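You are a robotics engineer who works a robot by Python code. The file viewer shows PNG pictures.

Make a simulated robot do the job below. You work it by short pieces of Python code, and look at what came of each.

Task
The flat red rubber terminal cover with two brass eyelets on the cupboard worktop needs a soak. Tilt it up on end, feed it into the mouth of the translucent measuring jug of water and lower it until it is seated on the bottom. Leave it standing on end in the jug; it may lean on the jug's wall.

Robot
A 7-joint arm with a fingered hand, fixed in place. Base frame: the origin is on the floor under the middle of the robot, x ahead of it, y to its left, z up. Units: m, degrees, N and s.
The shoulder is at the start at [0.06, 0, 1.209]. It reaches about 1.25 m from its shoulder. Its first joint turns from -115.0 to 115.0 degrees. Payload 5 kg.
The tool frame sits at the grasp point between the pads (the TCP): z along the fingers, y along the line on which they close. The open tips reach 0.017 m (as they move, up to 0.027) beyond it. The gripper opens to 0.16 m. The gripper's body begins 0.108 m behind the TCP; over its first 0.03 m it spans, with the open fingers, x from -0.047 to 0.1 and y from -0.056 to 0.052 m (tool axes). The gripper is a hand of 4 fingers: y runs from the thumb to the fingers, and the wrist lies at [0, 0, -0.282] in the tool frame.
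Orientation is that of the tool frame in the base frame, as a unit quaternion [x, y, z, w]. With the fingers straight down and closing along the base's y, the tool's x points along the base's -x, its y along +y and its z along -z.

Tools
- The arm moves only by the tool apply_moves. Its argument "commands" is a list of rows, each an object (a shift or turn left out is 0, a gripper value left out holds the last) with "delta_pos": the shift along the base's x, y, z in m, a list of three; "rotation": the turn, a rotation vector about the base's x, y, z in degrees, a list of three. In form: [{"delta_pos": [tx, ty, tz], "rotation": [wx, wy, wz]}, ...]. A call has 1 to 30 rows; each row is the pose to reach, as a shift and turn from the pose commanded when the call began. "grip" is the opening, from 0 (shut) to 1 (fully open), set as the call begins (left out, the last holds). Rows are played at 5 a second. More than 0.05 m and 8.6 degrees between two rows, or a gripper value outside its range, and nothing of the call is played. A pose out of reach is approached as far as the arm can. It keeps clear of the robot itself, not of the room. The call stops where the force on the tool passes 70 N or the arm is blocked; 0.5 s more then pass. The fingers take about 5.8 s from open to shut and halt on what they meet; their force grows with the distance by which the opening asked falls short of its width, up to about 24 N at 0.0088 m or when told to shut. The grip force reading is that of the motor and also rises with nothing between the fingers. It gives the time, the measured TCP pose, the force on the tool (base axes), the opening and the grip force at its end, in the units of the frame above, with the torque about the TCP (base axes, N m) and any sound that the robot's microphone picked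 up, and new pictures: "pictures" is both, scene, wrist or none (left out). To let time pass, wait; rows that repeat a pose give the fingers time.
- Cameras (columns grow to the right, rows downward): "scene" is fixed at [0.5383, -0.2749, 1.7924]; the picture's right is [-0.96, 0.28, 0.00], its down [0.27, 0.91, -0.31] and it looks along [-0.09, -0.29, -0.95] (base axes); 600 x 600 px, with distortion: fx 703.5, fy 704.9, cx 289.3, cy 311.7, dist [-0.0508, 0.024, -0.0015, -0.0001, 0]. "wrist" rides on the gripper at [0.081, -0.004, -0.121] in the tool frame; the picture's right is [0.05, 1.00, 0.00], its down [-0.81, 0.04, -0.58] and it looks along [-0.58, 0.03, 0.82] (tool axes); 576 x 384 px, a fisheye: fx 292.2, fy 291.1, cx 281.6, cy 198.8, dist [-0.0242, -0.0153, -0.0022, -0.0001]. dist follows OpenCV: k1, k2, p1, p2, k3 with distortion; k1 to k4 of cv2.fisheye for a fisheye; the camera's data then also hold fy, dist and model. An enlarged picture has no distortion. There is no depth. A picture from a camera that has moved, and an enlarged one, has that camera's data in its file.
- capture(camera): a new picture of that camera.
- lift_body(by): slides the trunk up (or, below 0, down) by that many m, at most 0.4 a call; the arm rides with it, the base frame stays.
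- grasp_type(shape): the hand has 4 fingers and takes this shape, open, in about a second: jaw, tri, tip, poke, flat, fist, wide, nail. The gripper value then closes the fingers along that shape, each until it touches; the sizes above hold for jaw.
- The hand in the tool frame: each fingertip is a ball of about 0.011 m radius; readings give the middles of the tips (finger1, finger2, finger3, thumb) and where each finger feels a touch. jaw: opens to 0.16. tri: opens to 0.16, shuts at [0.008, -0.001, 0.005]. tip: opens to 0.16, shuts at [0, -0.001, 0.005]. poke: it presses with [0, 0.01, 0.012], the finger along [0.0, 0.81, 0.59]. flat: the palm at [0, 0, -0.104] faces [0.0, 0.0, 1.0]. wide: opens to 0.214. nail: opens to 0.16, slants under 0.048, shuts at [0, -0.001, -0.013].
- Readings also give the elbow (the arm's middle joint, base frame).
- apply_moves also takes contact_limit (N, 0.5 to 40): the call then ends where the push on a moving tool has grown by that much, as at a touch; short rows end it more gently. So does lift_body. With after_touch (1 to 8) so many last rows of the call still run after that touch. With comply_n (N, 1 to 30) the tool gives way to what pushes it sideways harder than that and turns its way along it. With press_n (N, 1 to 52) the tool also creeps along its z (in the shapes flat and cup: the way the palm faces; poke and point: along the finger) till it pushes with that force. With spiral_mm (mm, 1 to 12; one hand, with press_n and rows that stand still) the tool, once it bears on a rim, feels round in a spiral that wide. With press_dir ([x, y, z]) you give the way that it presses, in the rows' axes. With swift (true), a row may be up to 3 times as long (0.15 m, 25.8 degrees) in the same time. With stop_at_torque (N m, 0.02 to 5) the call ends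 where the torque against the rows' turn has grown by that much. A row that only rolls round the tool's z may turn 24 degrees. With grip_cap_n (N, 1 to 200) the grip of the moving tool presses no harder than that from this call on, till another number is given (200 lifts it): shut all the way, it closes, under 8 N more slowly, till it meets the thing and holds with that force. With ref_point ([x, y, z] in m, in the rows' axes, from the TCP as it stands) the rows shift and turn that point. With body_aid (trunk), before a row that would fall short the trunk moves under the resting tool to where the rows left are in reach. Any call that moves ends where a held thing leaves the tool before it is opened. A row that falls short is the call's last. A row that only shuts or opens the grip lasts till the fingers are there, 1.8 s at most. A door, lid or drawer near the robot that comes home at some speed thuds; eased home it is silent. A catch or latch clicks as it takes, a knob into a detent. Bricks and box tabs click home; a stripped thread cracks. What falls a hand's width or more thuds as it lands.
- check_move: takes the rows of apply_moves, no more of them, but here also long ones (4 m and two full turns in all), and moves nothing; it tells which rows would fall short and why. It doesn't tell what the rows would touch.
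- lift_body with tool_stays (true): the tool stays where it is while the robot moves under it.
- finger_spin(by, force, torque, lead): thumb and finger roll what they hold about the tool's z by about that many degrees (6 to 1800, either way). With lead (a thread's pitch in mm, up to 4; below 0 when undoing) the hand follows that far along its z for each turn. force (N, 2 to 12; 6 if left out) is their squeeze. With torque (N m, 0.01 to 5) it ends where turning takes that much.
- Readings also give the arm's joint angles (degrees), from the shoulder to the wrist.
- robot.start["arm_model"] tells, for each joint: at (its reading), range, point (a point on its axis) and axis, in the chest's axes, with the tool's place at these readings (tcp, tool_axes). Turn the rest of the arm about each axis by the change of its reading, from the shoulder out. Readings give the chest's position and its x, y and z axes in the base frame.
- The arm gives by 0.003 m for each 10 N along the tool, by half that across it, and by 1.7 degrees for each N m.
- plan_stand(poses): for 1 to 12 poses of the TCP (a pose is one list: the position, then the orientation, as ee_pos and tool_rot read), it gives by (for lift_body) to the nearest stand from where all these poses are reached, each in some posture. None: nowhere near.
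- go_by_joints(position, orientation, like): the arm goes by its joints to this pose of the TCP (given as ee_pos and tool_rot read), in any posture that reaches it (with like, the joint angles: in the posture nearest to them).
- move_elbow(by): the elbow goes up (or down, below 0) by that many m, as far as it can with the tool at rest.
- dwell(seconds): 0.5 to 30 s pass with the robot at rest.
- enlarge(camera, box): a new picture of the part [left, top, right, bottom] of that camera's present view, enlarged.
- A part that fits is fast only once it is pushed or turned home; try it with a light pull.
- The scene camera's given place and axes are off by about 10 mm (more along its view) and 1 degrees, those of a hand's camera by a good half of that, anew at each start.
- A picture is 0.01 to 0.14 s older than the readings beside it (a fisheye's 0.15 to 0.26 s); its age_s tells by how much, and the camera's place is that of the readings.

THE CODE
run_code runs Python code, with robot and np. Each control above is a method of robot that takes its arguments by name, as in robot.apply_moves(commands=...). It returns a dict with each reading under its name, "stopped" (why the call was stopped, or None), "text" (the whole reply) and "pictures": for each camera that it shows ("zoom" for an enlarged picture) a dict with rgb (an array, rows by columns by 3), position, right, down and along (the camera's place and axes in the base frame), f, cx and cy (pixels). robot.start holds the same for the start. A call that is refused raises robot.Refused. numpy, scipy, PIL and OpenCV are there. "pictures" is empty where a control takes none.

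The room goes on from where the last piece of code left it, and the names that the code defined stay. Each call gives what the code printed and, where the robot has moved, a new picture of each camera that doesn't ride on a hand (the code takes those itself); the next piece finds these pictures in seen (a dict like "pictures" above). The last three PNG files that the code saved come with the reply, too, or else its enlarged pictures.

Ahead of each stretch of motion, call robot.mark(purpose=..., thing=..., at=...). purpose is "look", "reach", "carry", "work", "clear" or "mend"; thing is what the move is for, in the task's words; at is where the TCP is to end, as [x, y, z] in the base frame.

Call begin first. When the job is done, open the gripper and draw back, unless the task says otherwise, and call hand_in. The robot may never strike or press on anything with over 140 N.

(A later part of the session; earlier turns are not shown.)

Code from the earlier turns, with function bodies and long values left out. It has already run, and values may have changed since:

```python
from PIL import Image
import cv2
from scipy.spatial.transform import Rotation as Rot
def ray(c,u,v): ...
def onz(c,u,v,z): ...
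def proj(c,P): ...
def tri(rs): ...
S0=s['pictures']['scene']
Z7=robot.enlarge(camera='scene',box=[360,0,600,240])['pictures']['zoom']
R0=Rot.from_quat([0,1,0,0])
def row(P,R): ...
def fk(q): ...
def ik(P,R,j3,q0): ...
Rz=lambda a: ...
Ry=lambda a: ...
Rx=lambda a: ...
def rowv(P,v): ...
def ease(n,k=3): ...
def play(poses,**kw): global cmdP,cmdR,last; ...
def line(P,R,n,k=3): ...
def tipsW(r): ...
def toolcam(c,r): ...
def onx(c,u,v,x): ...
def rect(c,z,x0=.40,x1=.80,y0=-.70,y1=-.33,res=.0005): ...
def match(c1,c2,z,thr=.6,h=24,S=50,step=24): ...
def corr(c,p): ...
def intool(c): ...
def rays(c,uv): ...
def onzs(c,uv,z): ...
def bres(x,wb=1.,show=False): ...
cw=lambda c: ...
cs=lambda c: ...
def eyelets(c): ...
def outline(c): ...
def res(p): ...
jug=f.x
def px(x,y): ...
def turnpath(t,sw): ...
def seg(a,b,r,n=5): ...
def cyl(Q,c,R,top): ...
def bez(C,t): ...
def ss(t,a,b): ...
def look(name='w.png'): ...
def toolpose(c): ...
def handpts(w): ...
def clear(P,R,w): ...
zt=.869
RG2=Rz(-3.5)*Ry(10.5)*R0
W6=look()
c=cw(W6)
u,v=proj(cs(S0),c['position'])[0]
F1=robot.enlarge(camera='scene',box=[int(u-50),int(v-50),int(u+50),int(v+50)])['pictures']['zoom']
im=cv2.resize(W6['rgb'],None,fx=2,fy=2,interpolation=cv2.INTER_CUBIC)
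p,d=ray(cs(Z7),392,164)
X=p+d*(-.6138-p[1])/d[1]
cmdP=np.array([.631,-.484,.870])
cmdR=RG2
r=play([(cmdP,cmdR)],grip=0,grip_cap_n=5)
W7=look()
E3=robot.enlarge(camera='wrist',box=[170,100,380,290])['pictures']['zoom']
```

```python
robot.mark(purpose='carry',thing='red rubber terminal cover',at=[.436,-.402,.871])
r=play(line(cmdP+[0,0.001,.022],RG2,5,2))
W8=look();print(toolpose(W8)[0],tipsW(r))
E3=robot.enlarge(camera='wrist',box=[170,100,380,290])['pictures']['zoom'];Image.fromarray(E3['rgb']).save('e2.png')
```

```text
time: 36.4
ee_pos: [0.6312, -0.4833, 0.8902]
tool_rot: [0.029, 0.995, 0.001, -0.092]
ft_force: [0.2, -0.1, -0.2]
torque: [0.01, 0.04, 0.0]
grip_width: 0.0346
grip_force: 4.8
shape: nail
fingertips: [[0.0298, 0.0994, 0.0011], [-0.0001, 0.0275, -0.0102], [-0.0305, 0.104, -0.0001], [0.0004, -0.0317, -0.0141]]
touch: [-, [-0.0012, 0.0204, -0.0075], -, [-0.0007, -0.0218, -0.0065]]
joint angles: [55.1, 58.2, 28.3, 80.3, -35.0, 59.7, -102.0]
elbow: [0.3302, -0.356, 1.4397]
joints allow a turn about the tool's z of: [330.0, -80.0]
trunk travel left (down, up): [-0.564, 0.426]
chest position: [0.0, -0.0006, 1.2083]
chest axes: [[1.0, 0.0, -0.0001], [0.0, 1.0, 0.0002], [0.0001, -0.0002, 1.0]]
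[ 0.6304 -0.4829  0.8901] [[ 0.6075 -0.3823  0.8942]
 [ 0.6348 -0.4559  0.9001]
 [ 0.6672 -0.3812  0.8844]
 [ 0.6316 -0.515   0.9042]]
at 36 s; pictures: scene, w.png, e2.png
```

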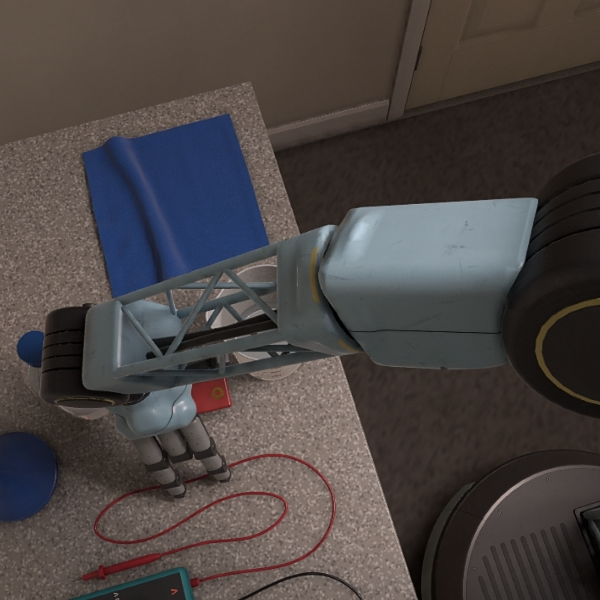

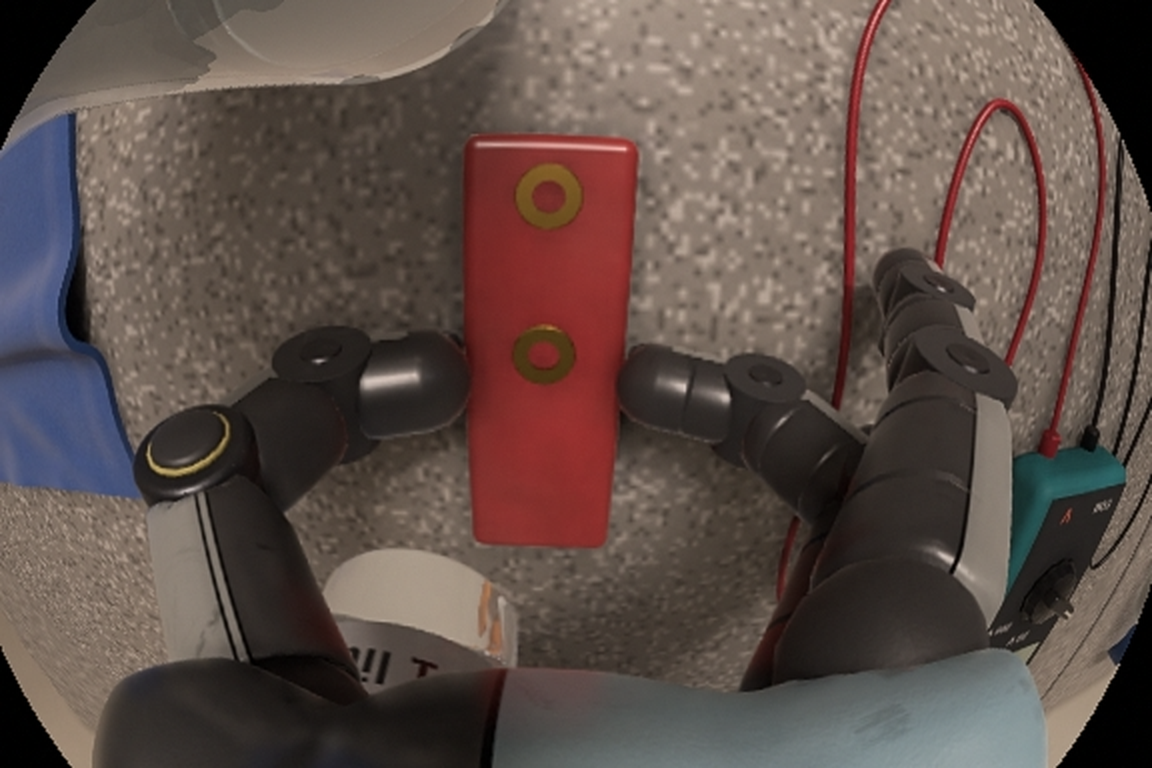

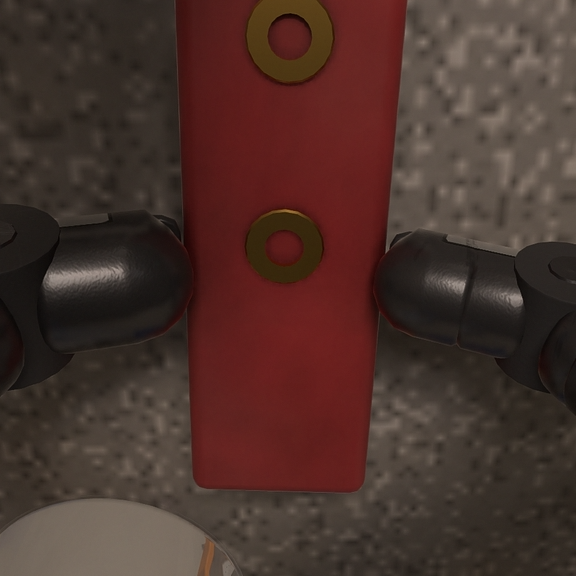

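```python
RP=Rx(4)*RG2
PP=np.array([.4395,-.390,.893])
rv=(RP*cmdR.inv()).as_rotvec()
path=[(bez([cmdP,[.631,-.475,.925],[.62,-.36,.905],[.52,-.35,.91],[.44,-.365,.915],PP],t),Rot.from_rotvec(rv*ss(t,.6,1))*cmdR) for t in ease(18)]
cl=np.array([clear(P,R,.05) for P,R in path]);print(cl.min(0))
cv=min(np.linalg.norm(P[:2]+[dx,-.023]-jug[:2])-.055 for P,R in path for dx in(-.06,-.03,0,.03,.06));print(cv)
print(np.array([P+R.apply([-.03,.09,.006]) for P,R in path]))
assert cl[:,1].min()>=6 and cv>.01
r=play(path)
W9=look();print(toolpose(W9)[0],tipsW(r))
G1=robot.enlarge(camera='wrist',box=[160,50,400,290])['pictures']['zoom'];Image.fromarray(G1['rgb']).save('e2.png')
```

```text
[ 12.  13. 147.   4.]
0.01855511647707809
[[ 0.6648 -0.3939  0.8832]
 [ 0.6645 -0.3905  0.8877]
 [ 0.6631 -0.3822  0.8926]
 [ 0.6589 -0.3672  0.8966]
 [ 0.6516 -0.3502  0.8987]
 [ 0.6409 -0.3329  0.8996]
 [ 0.6269 -0.3169  0.8997]
 [ 0.6101 -0.3031  0.8995]
 [ 0.5909 -0.2923  0.8991]
 [ 0.5702 -0.2847  0.8987]
 [ 0.5489 -0.2804  0.8984]
 [ 0.5282 -0.2791  0.8985]
 [ 0.5091 -0.2805  0.8984]
 [ 0.4929 -0.2843  0.8974]
 [ 0.4809 -0.2901  0.8951]
 [ 0.4754 -0.2954  0.8921]
 [ 0.4736 -0.2993  0.8894]
 [ 0.4733 -0.3013  0.8878]]
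time: 40.6
ee_pos: [0.4387, -0.3912, 0.8917]
tool_rot: [0.026, 0.995, 0.038, -0.09]
ft_force: [-0.5, 0.0, -0.7]
torque: [-0.01, -0.01, 0.02]
grip_width: 0.0341
grip_force: 4.8
shape: nail
fingertips: [[0.0298, 0.0994, 0.0011], [-0.0001, 0.0275, -0.0102], [-0.0299, 0.1013, 0.0018], [-0.0002, -0.0314, -0.0138]]
touch: [-, [-0.001, 0.0208, -0.0069], -, [-0.0007, -0.0222, -0.0077]]
joint angles: [66.7, 43.9, 28.6, 113.9, -35.1, 43.0, -100.9]
elbow: [0.2282, -0.3356, 1.5421]
joints allow a turn about the tool's z of: [360.0, -90.0]
trunk travel left (down, up): [-0.564, 0.426]
chest position: [0.0, -0.0005, 1.2085]
chest axes: [[1.0, 0.0, -0.0001], [0.0, 1.0, 0.0001], [0.0001, -0.0001, 1.0]]
[ 0.4386 -0.391   0.8921] [[ 0.415  -0.2908  0.9031]
 [ 0.4422 -0.3646  0.9036]
 [ 0.4737 -0.2915  0.8917]
 [ 0.4395 -0.4236  0.903 ]]
at 41 s; pictures: scene, w.png, e2.png
```

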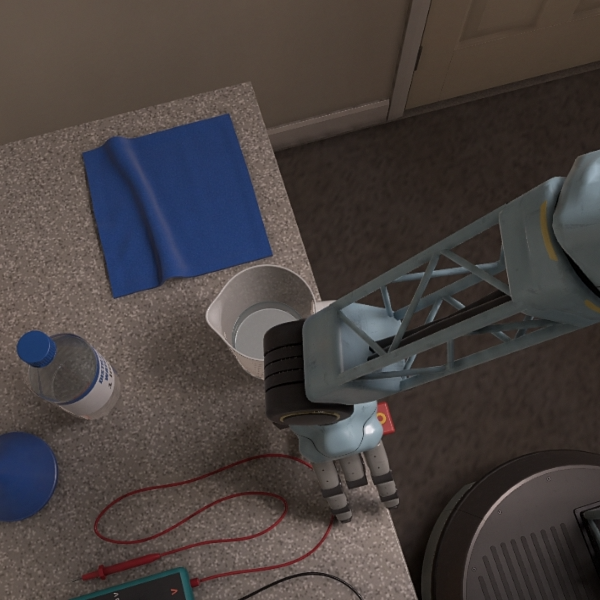

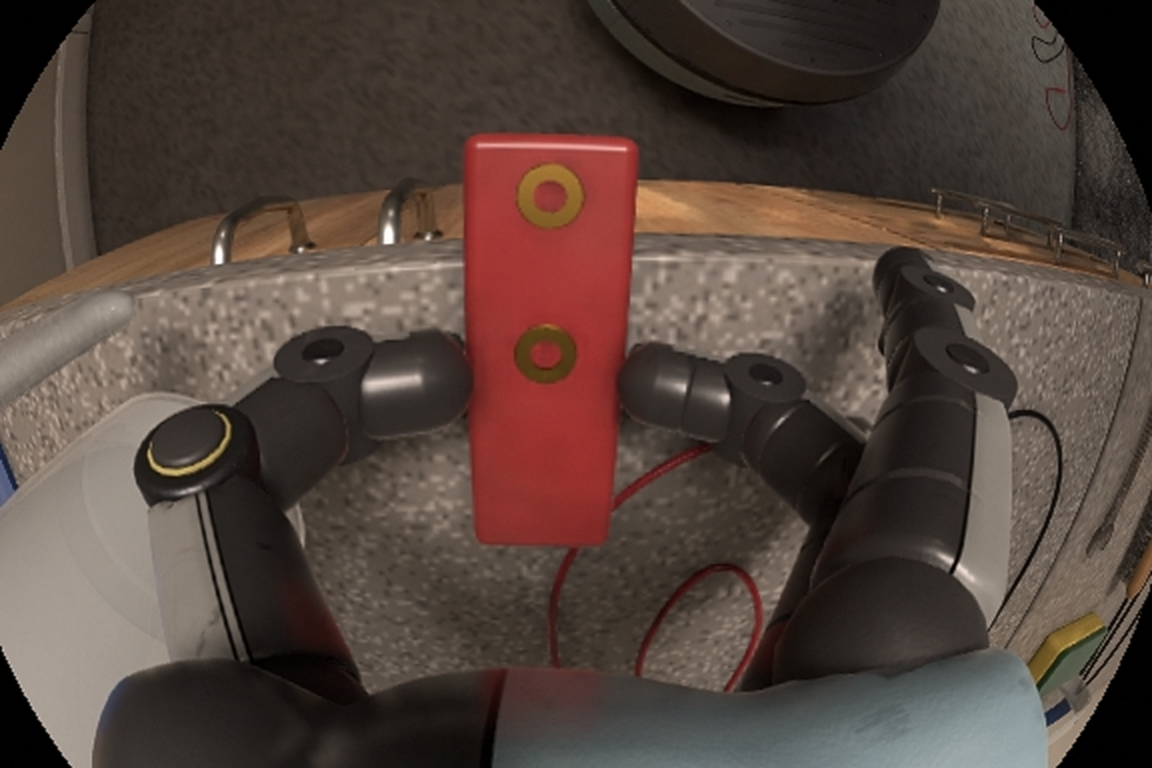

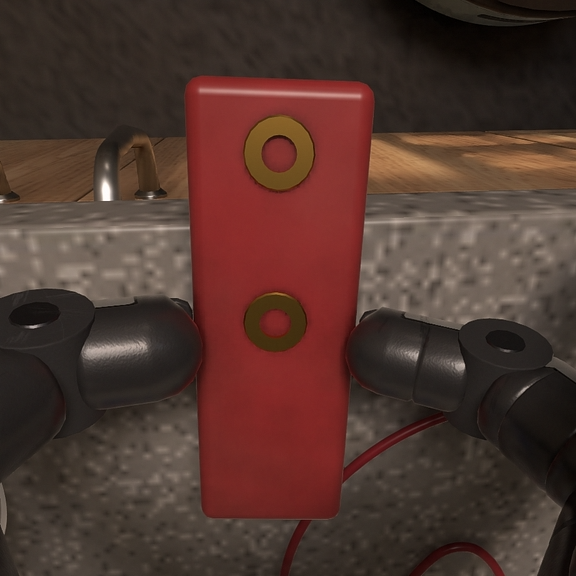

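```python
c=cw(G1)
print('edge',onzs(c,[(0,230),(185,225),(370,219),(575,212)],zt))
print('wire',onzs(c,[(445,420),(400,438),(350,472),(300,528)],zt+.002))
print('cover',onzs(c,[(186,74),(374,82),(340,519),(202,518)],.892+.004))
RP=Rx(7)*RG2;PP=np.array([.4395,-.390,.872])
print(clear(PP,RP,.06))
assert clear(PP,RP,.06)[1]>=4
path=[(cmdP+(PP-cmdP)*t,Rx(3*min(1,t*1.6))*cmdR) for t in ease(6,2)]
r=play(path,contact_limit=4)
W9=look();print(toolpose(W9)[0],tipsW(r))
```

```text
edge [[ 0.4169 -0.4664  0.869 ]
 [ 0.4168 -0.4163  0.869 ]
 [ 0.4164 -0.3639  0.869 ]
 [ 0.4159 -0.303   0.869 ]]
wire [[ 0.4836 -0.3354  0.871 ]
 [ 0.4899 -0.3503  0.871 ]
 [ 0.5027 -0.3669  0.871 ]
 [ 0.5261 -0.3844  0.871 ]]
cover [[ 0.3794 -0.4107  0.896 ]
 [ 0.3812 -0.3703  0.896 ]
 [ 0.5016 -0.3744  0.896 ]
 [ 0.498  -0.4161  0.896 ]]
[212.  10. 323. -19.]
time: 42.6
ee_pos: [0.4381, -0.3905, 0.8734]
tool_rot: [0.022, 0.994, 0.063, -0.091]
ft_force: [-0.4, 0.7, 1.8]
torque: [0.17, -0.04, 0.0]
grip_width: 0.0341
grip_force: 4.8
shape: nail
fingertips: [[0.0298, 0.0994, 0.0011], [0.0007, 0.0274, -0.0117], [-0.0302, 0.1022, 0.0012], [-0.0002, -0.0314, -0.0138]]
touch: [-, [-0.0008, 0.0201, -0.007], [-0.0325, 0.1006, 0.01], [-0.0008, -0.0223, -0.0074]]
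joint angles: [68.0, 47.0, 29.3, 112.1, -34.0, 43.7, -103.4]
elbow: [0.2282, -0.3542, 1.5215]
joints allow a turn about the tool's z of: [360.0, -90.0]
trunk travel left (down, up): [-0.564, 0.426]
chest position: [-0.0001, -0.0006, 1.2085]
chest axes: [[1.0, 0.0, 0.0], [0.0, 1.0, 0.0001], [0.0, -0.0001, 1.0]]
stopped in row 6: the force on the tool changed by as much as was asked; the commanded pose now lies on the row's line, as far along as the tool got
[ 0.4386 -0.3905  0.8729] [[ 0.4141 -0.2909  0.8898]
 [ 0.441  -0.3648  0.8883]
 [ 0.4732 -0.29    0.8791]
 [ 0.439  -0.4234  0.883 ]]
at 43 s; pictures: scene, w.png
```

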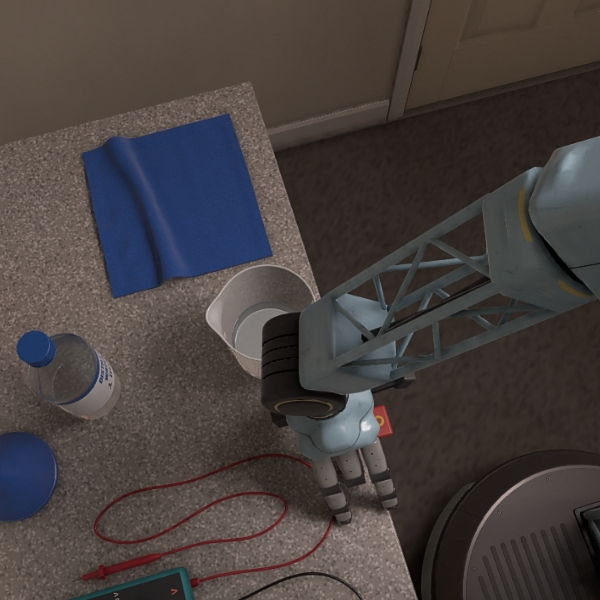

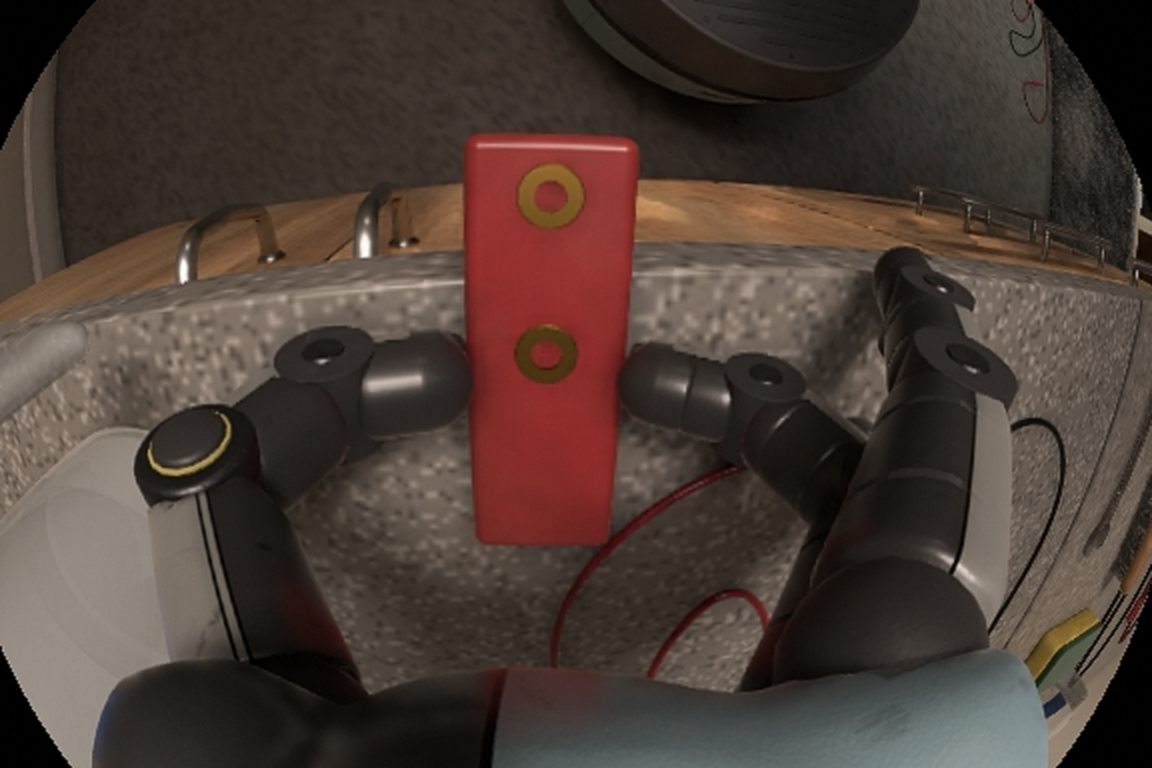

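```python
cmdP=np.array([.4393,-.390,.873]);cmdR=RP
def Rt(t): return Rx(7*(1-t)**2)*Rz(-3.5+1.5*t)*Ry(10.5-100.5*t)*Rz(-90*t)*R0
PB=np.array([.36,-.39,.925]);PH=np.array([.345,-.39,.874])
p1=[(cmdP+[0,0,.001],RP)]*3+[(bez([cmdP+[0,0,.001],cmdP+[0,0,.06],PB+[.03,0,.005],PB],t),Rt(.35*ss(t,.2,1))) for t in ease(10,2)]
p2=[(bez([PB,[.335,-.39,.905],PH],t),Rt(.35+.65*t)) for t in ease(16)]
ck=robot.check_move(commands=[row(*a) for a in p1+p2+[(np.array([.392,-.391,.873]),Rt(1))]])['text'];print(ck)
print(np.array([clear(P,R,.05) for P,R in p1]).min(0),clear(*p1[-1],.16),np.array([clear(P,R,.16) for P,R in p2]).min(0))
if ck.startswith('every'):
    robot.mark(purpose='clear',thing='red rubber terminal cover',at=PB.tolist())
    r=play(p1[:1],grip=.30)
    r=play(p1[3:])
    W10=look()
```

```text
would fall short: row 16, 17, 18, 19, 20, 21, 22, 23, 24, 25, 26, 27, 28, 29, 30 (row 16: the arm would meet the robot's body; short by 0.003 m and 4.0 degrees; another posture of the arm reaches the last pose; with body_aid the robot looks for a place from which the rows are in reach)
fingertips at the last pose, as now bent (base frame): [[0.395, -0.361, 0.973], [0.381, -0.391, 0.901], [0.392, -0.421, 0.975], [0.378, -0.391, 0.842]]
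[212.  10. 323. -17.] [333.  84. 400.  62.] [331.  86. 400.  55.]
at 43 s; pictures: scene
```

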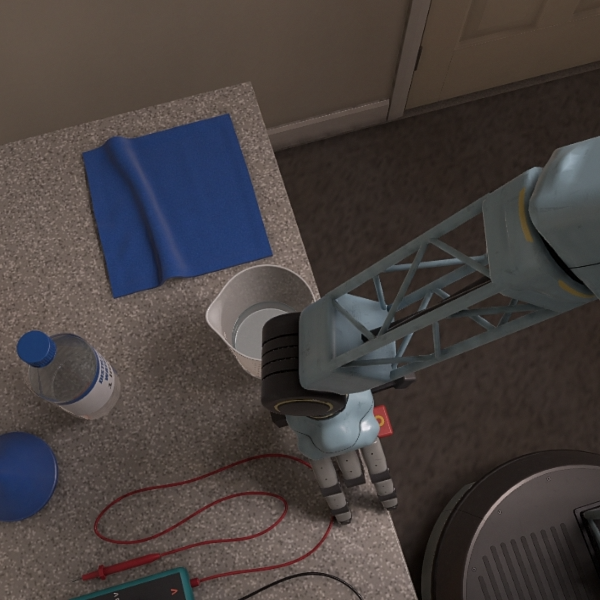

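```python
def Rt(t,sw=0,sg=-1,lead=1): return Rx(7*(1-t)**2+sw*np.sin(np.pi*t))*Rz(-3.5+1.5*t)*Ry(10.5-100.5*t)*Rz(sg*90*min(1,t*lead))*R0
def test(sw,sg,lead,PB,tb=.35):
    ps=[(cmdP+[0,0,.03],RP),(np.array(PB),Rt(tb,sw,sg,lead))]
    ps+=[(np.array(PB)+(PH-PB)*t,Rt(tb+(1-tb)*t,sw,sg,lead)) for t in np.linspace(1/8,1,8)]
    R1=Rt(1,sw,sg,lead)
    ps+=[([.392,-.391,.873],R1)]
    ps+=[(np.array([.39,-.391,.90])+t*np.array([.09,-.02,.24]),Ry(90*t)*R1) for t in np.linspace(.125,1,8)]
    ps+=[([.50,-.532,1.14],Ry(90)*R1),([.50,-.532,.97],Ry(90)*R1)]
    print(sw,sg,lead,PB,robot.check_move(commands=[row(*a) for a in ps])['text'].split('\n')[0][:230])
for sg in(-1,1):
    for sw in(-10,0,10,20):
        test(sw,sg,1,[.36,-.39,.91])
test(0,-1,2.5,[.36,-.39,.91]);test(0,-1,1,[.35,-.44,.91]);test(-10,-1,1,[.35,-.46,.91])
```

```text
-10 -1 1 [0.36, -0.39, 0.91] every row is in reach
0 -1 1 [0.36, -0.39, 0.91] every row is in reach
10 -1 1 [0.36, -0.39, 0.91] would fall short: row 4, 5, 6, 7, 8, 9, 10, 11, 12, 13, 14, 15 (row 4: the arm would meet the robot's body; short by 0.004 m and 8.0 degrees; another posture of the arm reaches the last pose; with body_aid the robot looks for a pl
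20 -1 1 [0.36, -0.39, 0.91] would fall short: row 5, 6, 7, 8, 9, 10, 11, 12, 13, 14, 15 (row 5: the arm would meet the robot's body; short by 0.002 m and 4.0 degrees; another posture of the arm reaches the last pose; with body_aid the robot looks for a place
-10 1 1 [0.36, -0.39, 0.91] would fall short: row 9, 10, 11, 12 (row 9: joint 6, 7 at its end (1 is at the shoulder); short by 0.006 m and 11.0 degrees; another posture of the arm reaches the last pose; with body_aid the robot looks for a place from which th
0 1 1 [0.36, -0.39, 0.91] would fall short: row 9, 10, 11, 12 (row 9: joint 6, 7 at its end (1 is at the shoulder); short by 0.004 m and 8.0 degrees; another posture of the arm reaches the last pose; with body_aid the robot looks for a place from which the
10 1 1 [0.36, -0.39, 0.91] would fall short: row 2, 3, 4, 5, 6, 7, 8, 9, 10, 11, 12, 13, 14, 15, 16, 17, 18, 19, 20, 21 (row 2: the arm would meet the robot's body; short by 0.004 m and 2.0 degrees; another posture of the arm reaches the last pose; with bod
20 1 1 [0.36, -0.39, 0.91] would fall short: row 2, 3, 4, 5, 6, 7, 8, 9, 10, 11, 12, 13, 14, 15, 16, 17, 18, 20, 21 (row 2: the arm would meet the robot's body; short by 0.006 m and 3.0 degrees; another posture of the arm reaches the last pose; with body_ai
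0 -1 2.5 [0.36, -0.39, 0.91] would fall short: row 8, 9, 10, 11, 12 (row 8: joint 6, 7 at its end (1 is at the shoulder); short by 0.007 m and 10.0 degrees; another posture of the arm reaches the last pose; with body_aid the robot looks for a place from which
0 -1 1 [0.35, -0.44, 0.91] would fall short: row 4, 5, 6, 7, 8, 9, 10, 11, 12, 13, 14, 15 (row 4: the arm would meet the robot's body; short by 0.009 m and 13.0 degrees; another posture of the arm reaches the last pose; with body_aid the robot looks for a p
-10 -1 1 [0.35, -0.46, 0.91] every row is in reach
at 43 s; pictures: scene
```

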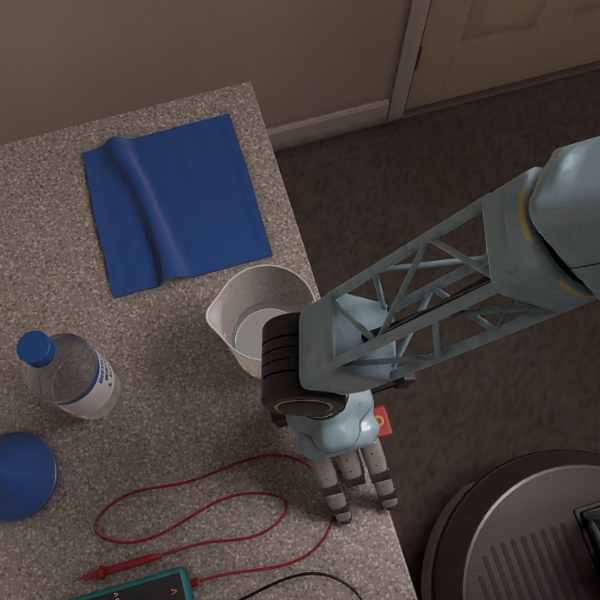

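```python
PB=np.array([.36,-.39,.918]);sw=-10
p1=[(cmdP+[0,0,.001],RP)]+[(bez([cmdP+[0,0,.001],cmdP+[0,0,.06],PB+[.03,0,.005],PB],t),Rt(.35*ss(t,.2,1),sw)) for t in ease(11,2)]
p2=[(bez([PB,[.34,-.39,.90],PH],t),Rt(.35+.65*t,sw)) for t in ease(16)]
ck=robot.check_move(commands=[row(*a) for a in p1+p2+[(np.array([.392,-.391,.873]),Rt(1))]])['text'];print(ck)
if ck.startswith('every'):
    robot.mark(purpose='clear',thing='red rubber terminal cover',at=PB.tolist())
    r=play(p1[:1],grip=.30)
    assert r['grip_width']>.043
    r=play(p1[1:])
    W10=look()
```

```text
every row is in reach
fingertips at the last pose, as now bent (base frame): [[0.395, -0.361, 0.973], [0.381, -0.391, 0.901], [0.392, -0.421, 0.975], [0.378, -0.391, 0.842]]
time: 43.2
ee_pos: [0.4393, -0.3906, 0.874]
tool_rot: [0.022, 0.994, 0.062, -0.091]
ft_force: [-0.3, -0.6, -0.9]
torque: [0.02, -0.01, 0.0]
grip_width: 0.0349
grip_force: 0.1
shape: nail
fingertips: [[0.0298, 0.0994, 0.0011], [0.0007, 0.0274, -0.0117], [-0.0295, 0.1024, 0.0011], [-0.0002, -0.0326, -0.0138]]
touch: [-, -, [-0.0322, 0.1022, 0.0109], -]
joint angles: [67.9, 46.8, 29.2, 112.2, -34.1, 43.7, -103.3]
elbow: [0.226, -0.3497, 1.5217]
joints allow a turn about the tool's z of: [360.0, -90.0]
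trunk travel left (down, up): [-0.564, 0.426]
chest position: [0.0, -0.0006, 1.2085]
chest axes: [[1.0, 0.0, -0.0001], [0.0, 1.0, 0.0002], [0.0001, -0.0002, 1.0]]
Traceback (most recent call last):
  File "code35", line 8, in <module>
    assert r['grip_width']>.043
           ^^^^^^^^^^^^^^^^^^^^
AssertionError
at 43 s; pictures: scene
```

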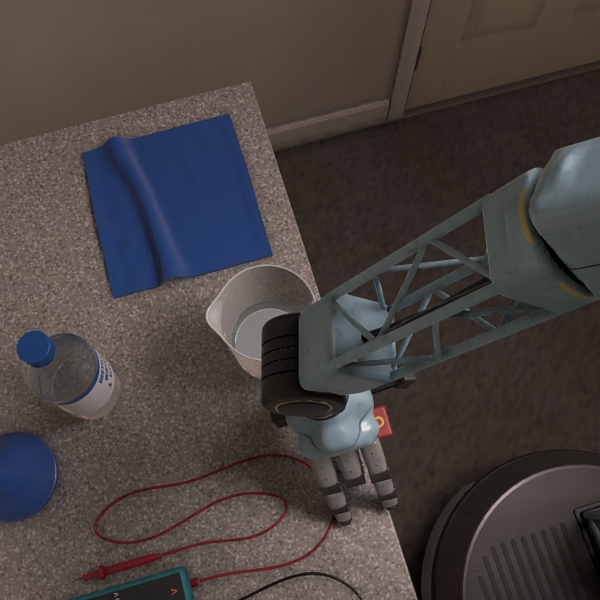

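```python
W10=look()
```

```text
at 44 s; pictures: w.png
```

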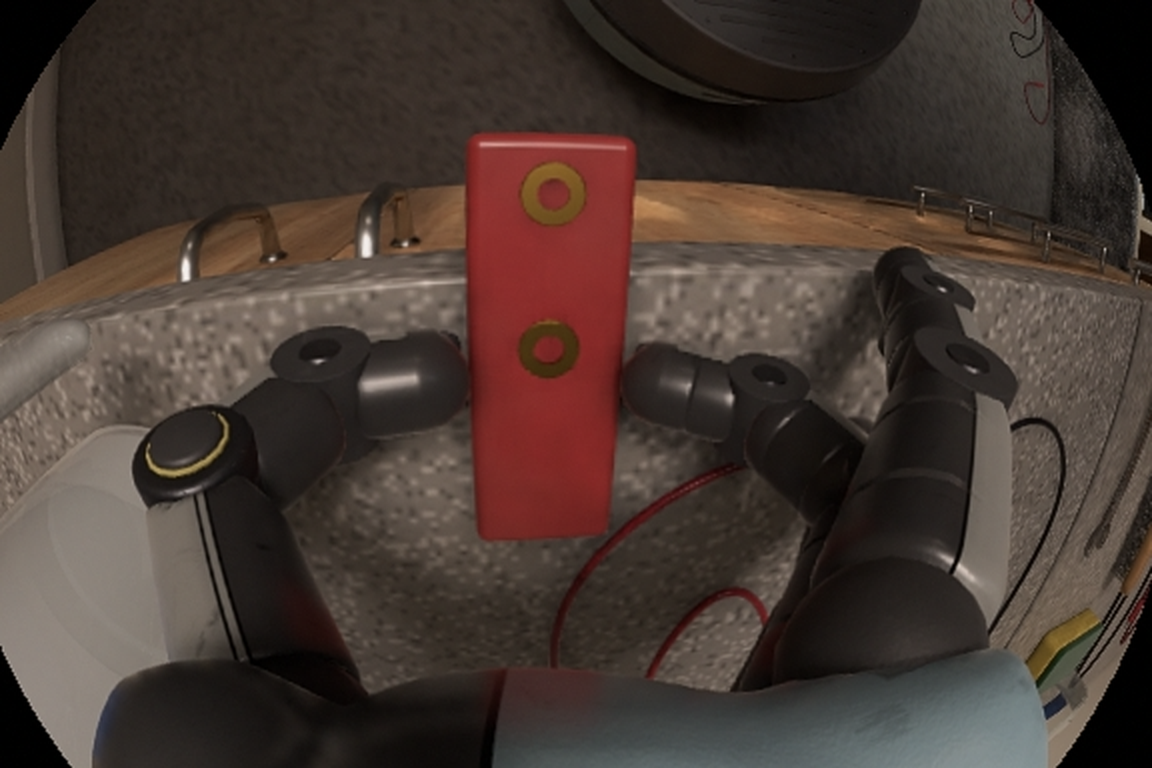

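```python
r=play([(cmdP+[0,0,.002],RP)]+p1[1:],grip=.33,grip_cap_n=200)
W10=look()
H1=robot.enlarge(camera='scene',box=[290,370,410,490])['pictures']['zoom'];Image.fromarray(H1['rgb']).save('e2.png')
print([onz(cs(H1),*e,.8785) for e in eyelets(H1)])
```

```text
time: 46.4
ee_pos: [0.3586, -0.3896, 0.9185]
tool_rot: [0.277, 0.935, 0.004, 0.223]
ft_force: [-1.0, -0.1, -0.7]
torque: [0.04, 0.01, 0.01]
grip_width: 0.0524
grip_force: 0.0
shape: nail
fingertips: [[0.0297, 0.1252, -0.0155], [0.0001, 0.0375, -0.0088], [-0.0292, 0.1233, -0.0136], [-0.0003, -0.0384, -0.0099]]
joint angles: [88.4, 33.1, 27.9, 141.2, -32.6, -9.1, -90.6]
elbow: [0.0886, -0.3028, 1.6077]
joints allow a turn about the tool's z of: [190.0, -120.0]
trunk travel left (down, up): [-0.564, 0.426]
chest position: [0.0, -0.0005, 1.2085]
chest axes: [[1.0, 0.0001, -0.0001], [-0.0001, 1.0, 0.0], [0.0001, 0.0, 1.0]]
[array([ 0.3954, -0.3886,  0.8785]), array([ 0.4353, -0.3902,  0.8785])]
at 46 s; pictures: scene, w.png, e2.png
```

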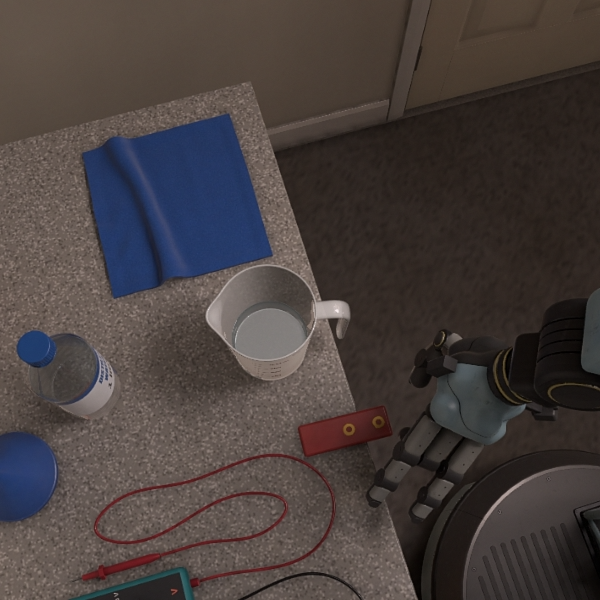

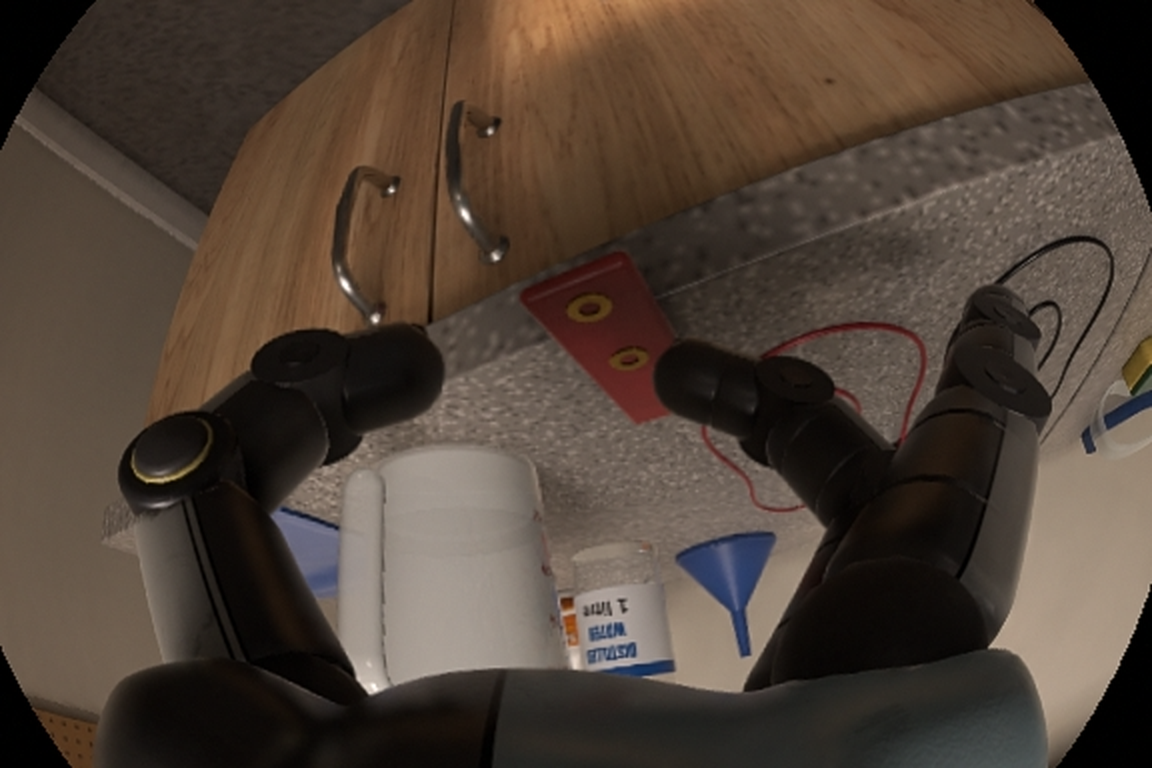

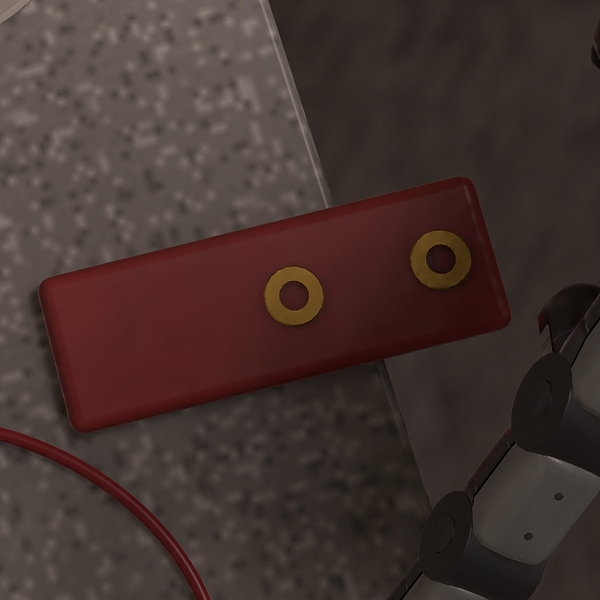

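```python
R1=Rt(1);PH=np.array([.35,-.387,.8745]);PG3=np.array([.3905,-.3884,.8745])
p2=[(bez([cmdP,[.342,-.389,.90],PH],t),Rt(.35+.65*t,sw)) for t in ease(20)]
ck=robot.check_move(commands=[row(*a) for a in p2+[(PG3,R1)]])['text'];print(ck)
assert ck.startswith('every')
robot.mark(purpose='reach',thing='red rubber terminal cover',at=PG3.tolist())
r=robot.grasp_type(shape='tip')
r=play(p2,grip=.22)
W11=look();print(toolpose(W11)[0],tipsW(r))
H1=robot.enlarge(camera='scene',box=[290,340,450,500])['pictures']['zoom'];Image.fromarray(H1['rgb']).save('e1.png')
H2=robot.enlarge(camera='wrist',box=[200,60,360,220])['pictures']['zoom'];Image.fromarray(H2['rgb']).save('e2.png')
print([onz(cs(H1),*e,.8785) for e in eyelets(H1)])
```

```text
every row is in reach
fingertips at the last pose, as now bent (base frame): [[0.377, -0.358, 1.0], [0.382, -0.388, 0.912], [0.375, -0.418, 0.999], [0.38, -0.388, 0.836]]
time: 51.8
ee_pos: [0.3495, -0.3865, 0.8748]
tool_rot: [0.507, 0.491, 0.493, 0.508]
ft_force: [-0.7, 0.1, 0.9]
torque: [0.03, 0.01, 0.0]
grip_width: 0.0363
grip_force: 0.2
shape: tip
fingertips: [[0.0301, 0.1213, -0.0122], [-0.0001, 0.028, 0.0057], [-0.0302, 0.1221, -0.0129], [-0.0002, -0.0308, 0.0039]]
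joint angles: [96.3, 72.3, 6.5, 127.2, -90.4, -83.5, -19.2]
elbow: [0.0075, -0.4866, 1.3206]
joints allow a turn about the tool's z of: [190.0, -150.0]
trunk travel left (down, up): [-0.564, 0.426]
chest position: [-0.0002, -0.0007, 1.2086]
chest axes: [[1.0, 0.0, 0.0001], [0.0, 1.0, 0.0003], [-0.0001, -0.0003, 1.0]]
[ 0.3508 -0.386   0.8742] [[ 0.3379 -0.3562  0.9961]
 [ 0.3551 -0.3868  0.9028]
 [ 0.3353 -0.4164  0.9968]
 [ 0.3535 -0.3868  0.844 ]]
[array([ 0.3953, -0.3888,  0.8785]), array([ 0.4353, -0.3903,  0.8785])]
at 52 s; pictures: scene, w.png, e1.png, e2.png
```

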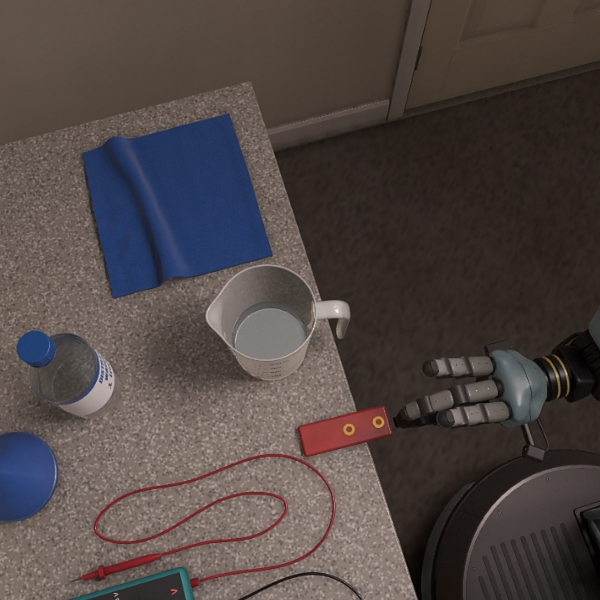

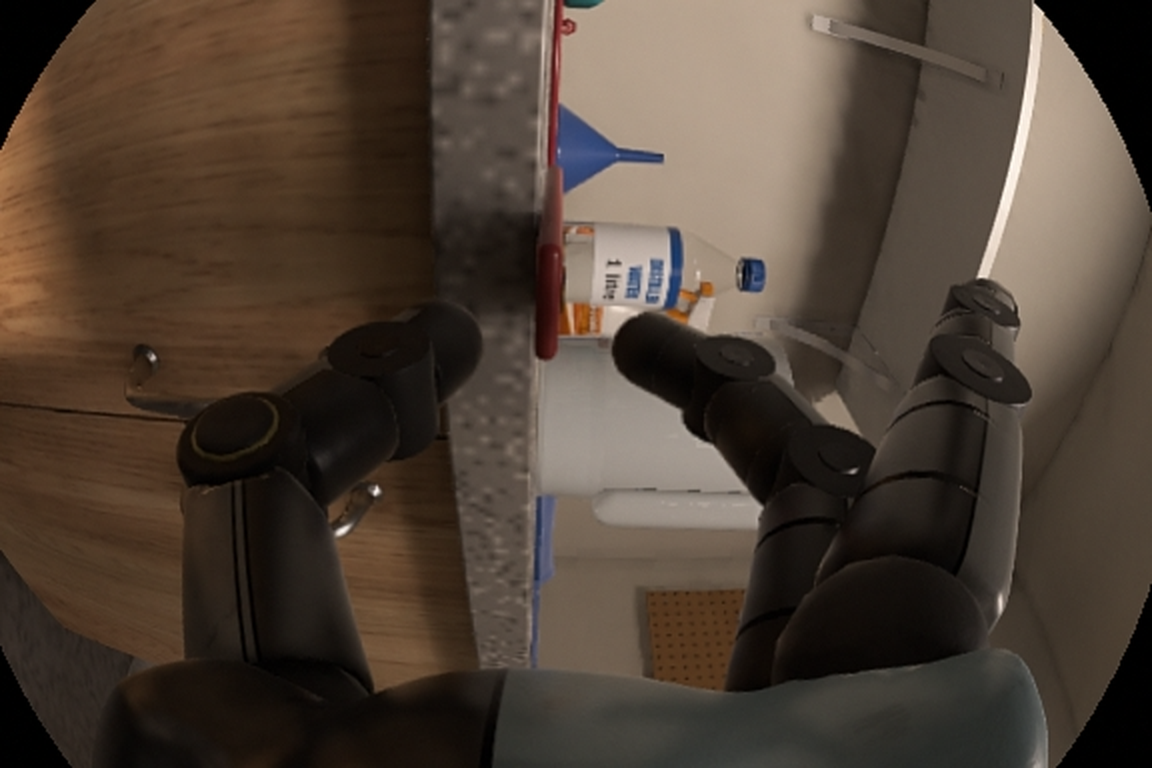

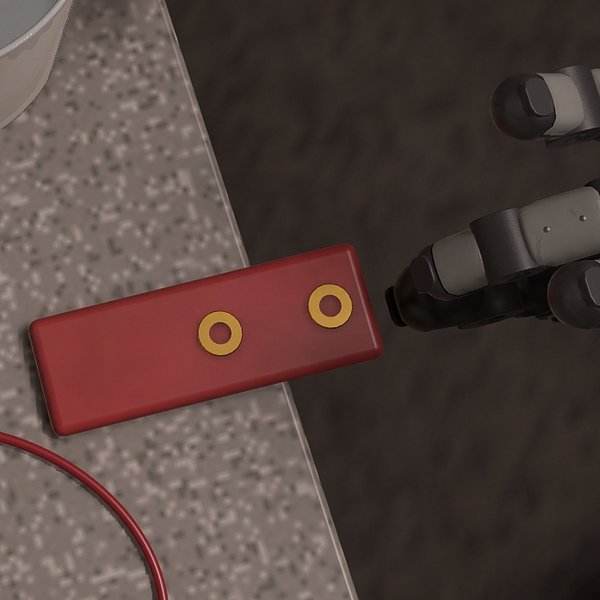

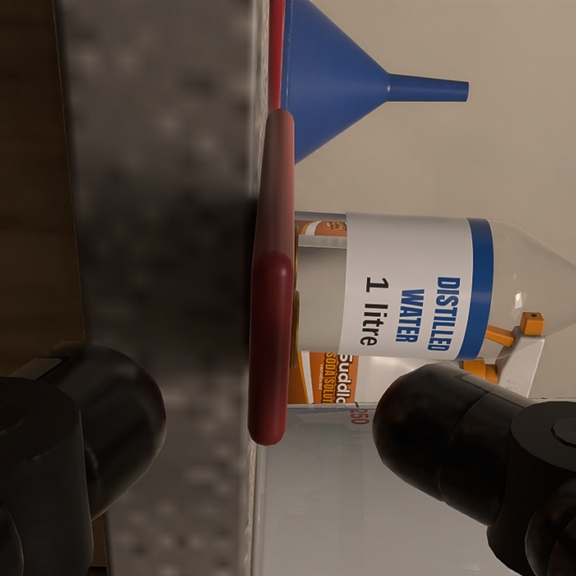

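```python
Pt,Rtt=toolpose(H2)
print(proj(cs(H1),Pt+Rtt.apply(np.array(r['fingertips']))))
print([onx(cw(H2),u,v,.3835) for u,v in[(251,290),(292,290),(248,425),(285,425),(272,252),(266,445)]])
r=play(line(PG3,R1,6,2),grip=.17)
assert r['stopped'] is None
r=play([(cmdP,cmdR)],grip=0,grip_cap_n=14)
W12=look();print(toolpose(W12)[0],tipsW(r))
H1=robot.enlarge(camera='scene',box=[290,340,450,500])['pictures']['zoom'];Image.fromarray(H1['rgb']).save('e1.png')
H3=robot.enlarge(camera='wrist',box=[200,70,360,230])['pictures']['zoom'];Image.fromarray(H3['rgb']).save('e2.png')
```

```text
[[579.9788 295.8941]
 [447.6307 269.5524]
 [522.5121 108.6454]
 [427.3411 296.9155]]
[array([ 0.3835, -0.3749,  0.8687]), array([ 0.3835, -0.3745,  0.8763]), array([ 0.3835, -0.4047,  0.8688]), array([ 0.3835, -0.4044,  0.8764]), array([ 0.3835, -0.3673,  0.8723]), array([ 0.3835, -0.4095,  0.8726])]
time: 53.4
ee_pos: [0.3889, -0.3897, 0.8747]
tool_rot: [0.507, 0.491, 0.492, 0.509]
ft_force: [-0.2, -1.1, 0.2]
torque: [0.0, -0.01, 0.02]
grip_width: 0.0268
grip_force: 0.1
shape: tip
fingertips: [[0.0304, 0.125, -0.0151], [0.0004, 0.0243, 0.0057], [-0.0303, 0.1249, -0.0148], [0.0001, -0.0271, 0.0037]]
joint angles: [93.5, 72.6, 9.4, 126.7, -85.9, -82.0, -19.5]
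elbow: [0.0356, -0.4905, 1.3201]
joints allow a turn about the tool's z of: [190.0, -150.0]
trunk travel left (down, up): [-0.564, 0.426]
chest position: [0.0001, -0.0007, 1.2086]
chest axes: [[1.0, 0.0, -0.0002], [0.0, 1.0, 0.0002], [0.0002, -0.0002, 1.0]]
time: 55.3
ee_pos: [0.3889, -0.3896, 0.8751]
tool_rot: [0.506, 0.491, 0.493, 0.509]
ft_force: [0.4, 0.2, 1.5]
mean force: [0.39, 0.05, 0.31]
torque: [0.0, -0.02, 0.02]
grip_width: 0.0046
grip_force: 14.0
shape: tip
fingertips: [[0.0297, 0.1086, -0.0041], [-0.0008, 0.0121, 0.0053], [-0.0299, 0.1099, -0.0029], [0.0003, -0.014, 0.0029]]
touch: [-, [-0.0007, 0.003, 0.0066], -, [-0.0003, -0.0041, 0.0025]]
joint angles: [93.5, 72.6, 9.4, 126.7, -85.9, -82.1, -19.5]
elbow: [0.0356, -0.4905, 1.3201]
joints allow a turn about the tool's z of: [190.0, -150.0]
trunk travel left (down, up): [-0.564, 0.426]
chest position: [-0.0001, -0.0006, 1.2086]
chest axes: [[1.0, 0.0, 0.0], [0.0, 1.0, 0.0002], [0.0, -0.0002, 1.0]]
[ 0.3916 -0.3876  0.8738] [[ 0.3852 -0.3597  0.9837]
 [ 0.3941 -0.3906  0.8872]
 [ 0.3845 -0.4193  0.985 ]
 [ 0.3919 -0.3894  0.8611]]
at 55 s; pictures: scene, w.png, e1.png, e2.png
```

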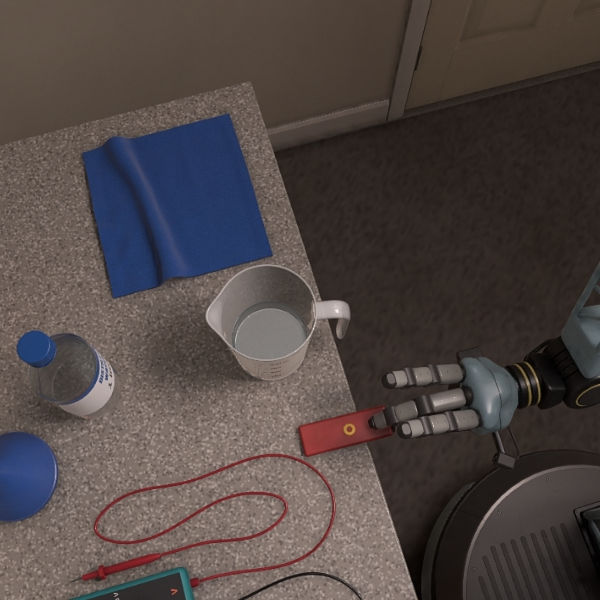

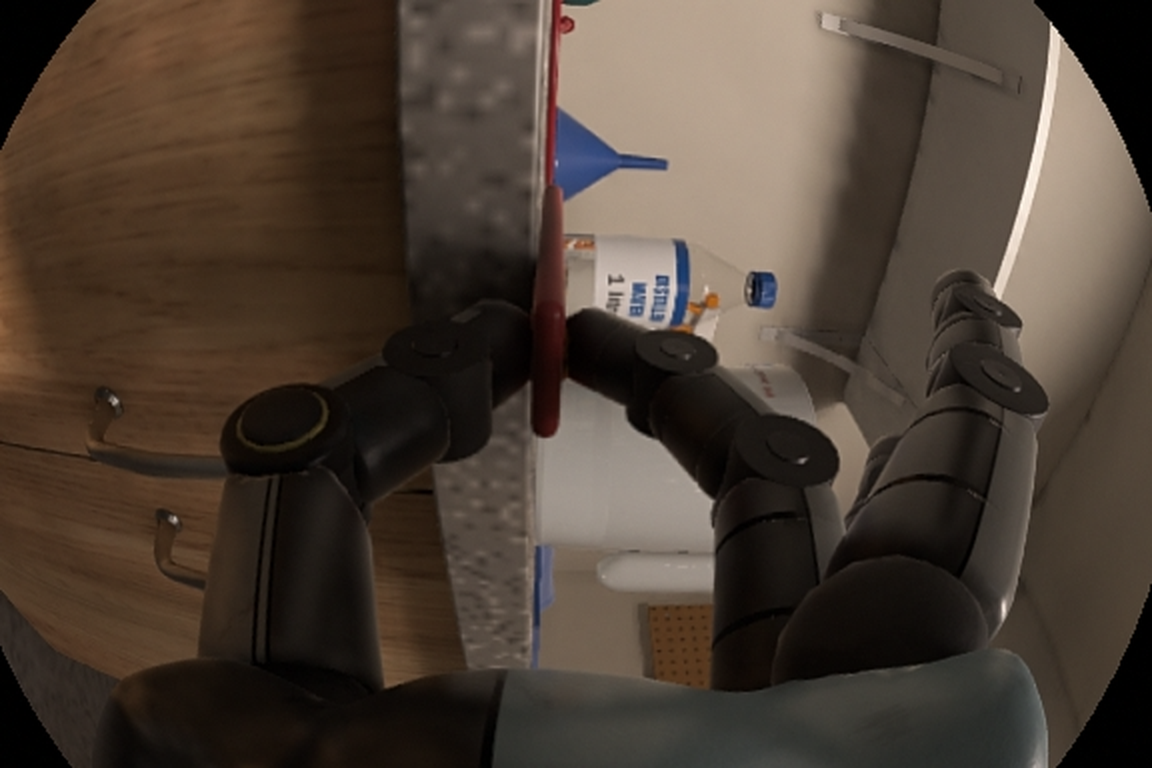

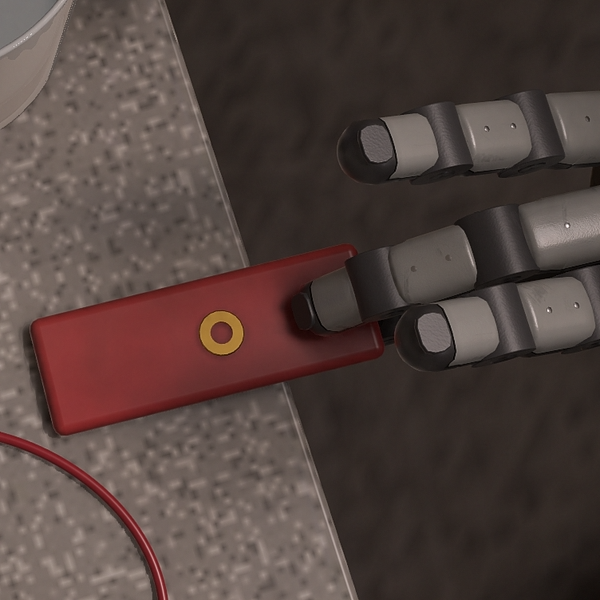

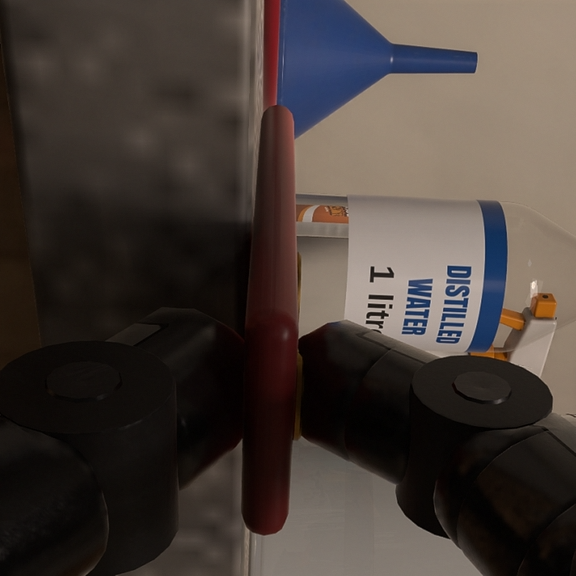

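```python
J1=robot.enlarge(camera='wrist',box=[95,120,285,310])['pictures']['zoom']
J2=robot.enlarge(camera='wrist',box=[265,120,455,310])['pictures']['zoom']
ims=[]
for J in(J1,J2):
    c=cw(intool(J));im=np.clip((J['rgb']/255.)**.6*255,0,255).astype(np.uint8).copy()
    for z in(0,-.01,-.02,-.03,-.04,-.05):
        for y in np.arange(-.07,.071,.01):
            p=proj(c,[0,y,z])[0];cv2.circle(im,(int(p[0]),int(p[1])),2,(0,255,0) if abs(abs(y)-.05)<1e-6 else ((255,255,0) if z==-.03 else (255,0,255)),-1)
    ims.append(im)
Image.fromarray(np.concatenate(ims,1)).resize((1728,864),Image.LANCZOS).save('e1.png')
T1=cw(intool(W12))
for n,(u,v,x) in dict(thD=(434,345,.014),thDout=(384,354,.014),thP=(282,421,.016),thPout=(222,447,.014),fD=(677,350,.012),fDout=(717,355,.012),fP=(788,447,.012),fPout=(838,462,.012),f1D=(980,303,.042),f1P=(1002,375,.042)).items():
    print(n,onx(T1,u/2,v/2,x))
```

```text
thD [ 0.014  -0.0275 -0.0189]
thDout [ 0.014  -0.0382 -0.0234]
thP [ 0.016  -0.052  -0.0514]
thPout [ 0.014  -0.0636 -0.058 ]
fD [ 0.012   0.0294 -0.0132]
fDout [ 0.012   0.0392 -0.0145]
fP [ 0.012   0.0468 -0.0484]
fPout [ 0.012   0.0569 -0.0528]
f1D [ 0.042   0.0971 -0.032 ]
f1P [ 0.042   0.0783 -0.0638]
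at 55 s; pictures: e1.png
```

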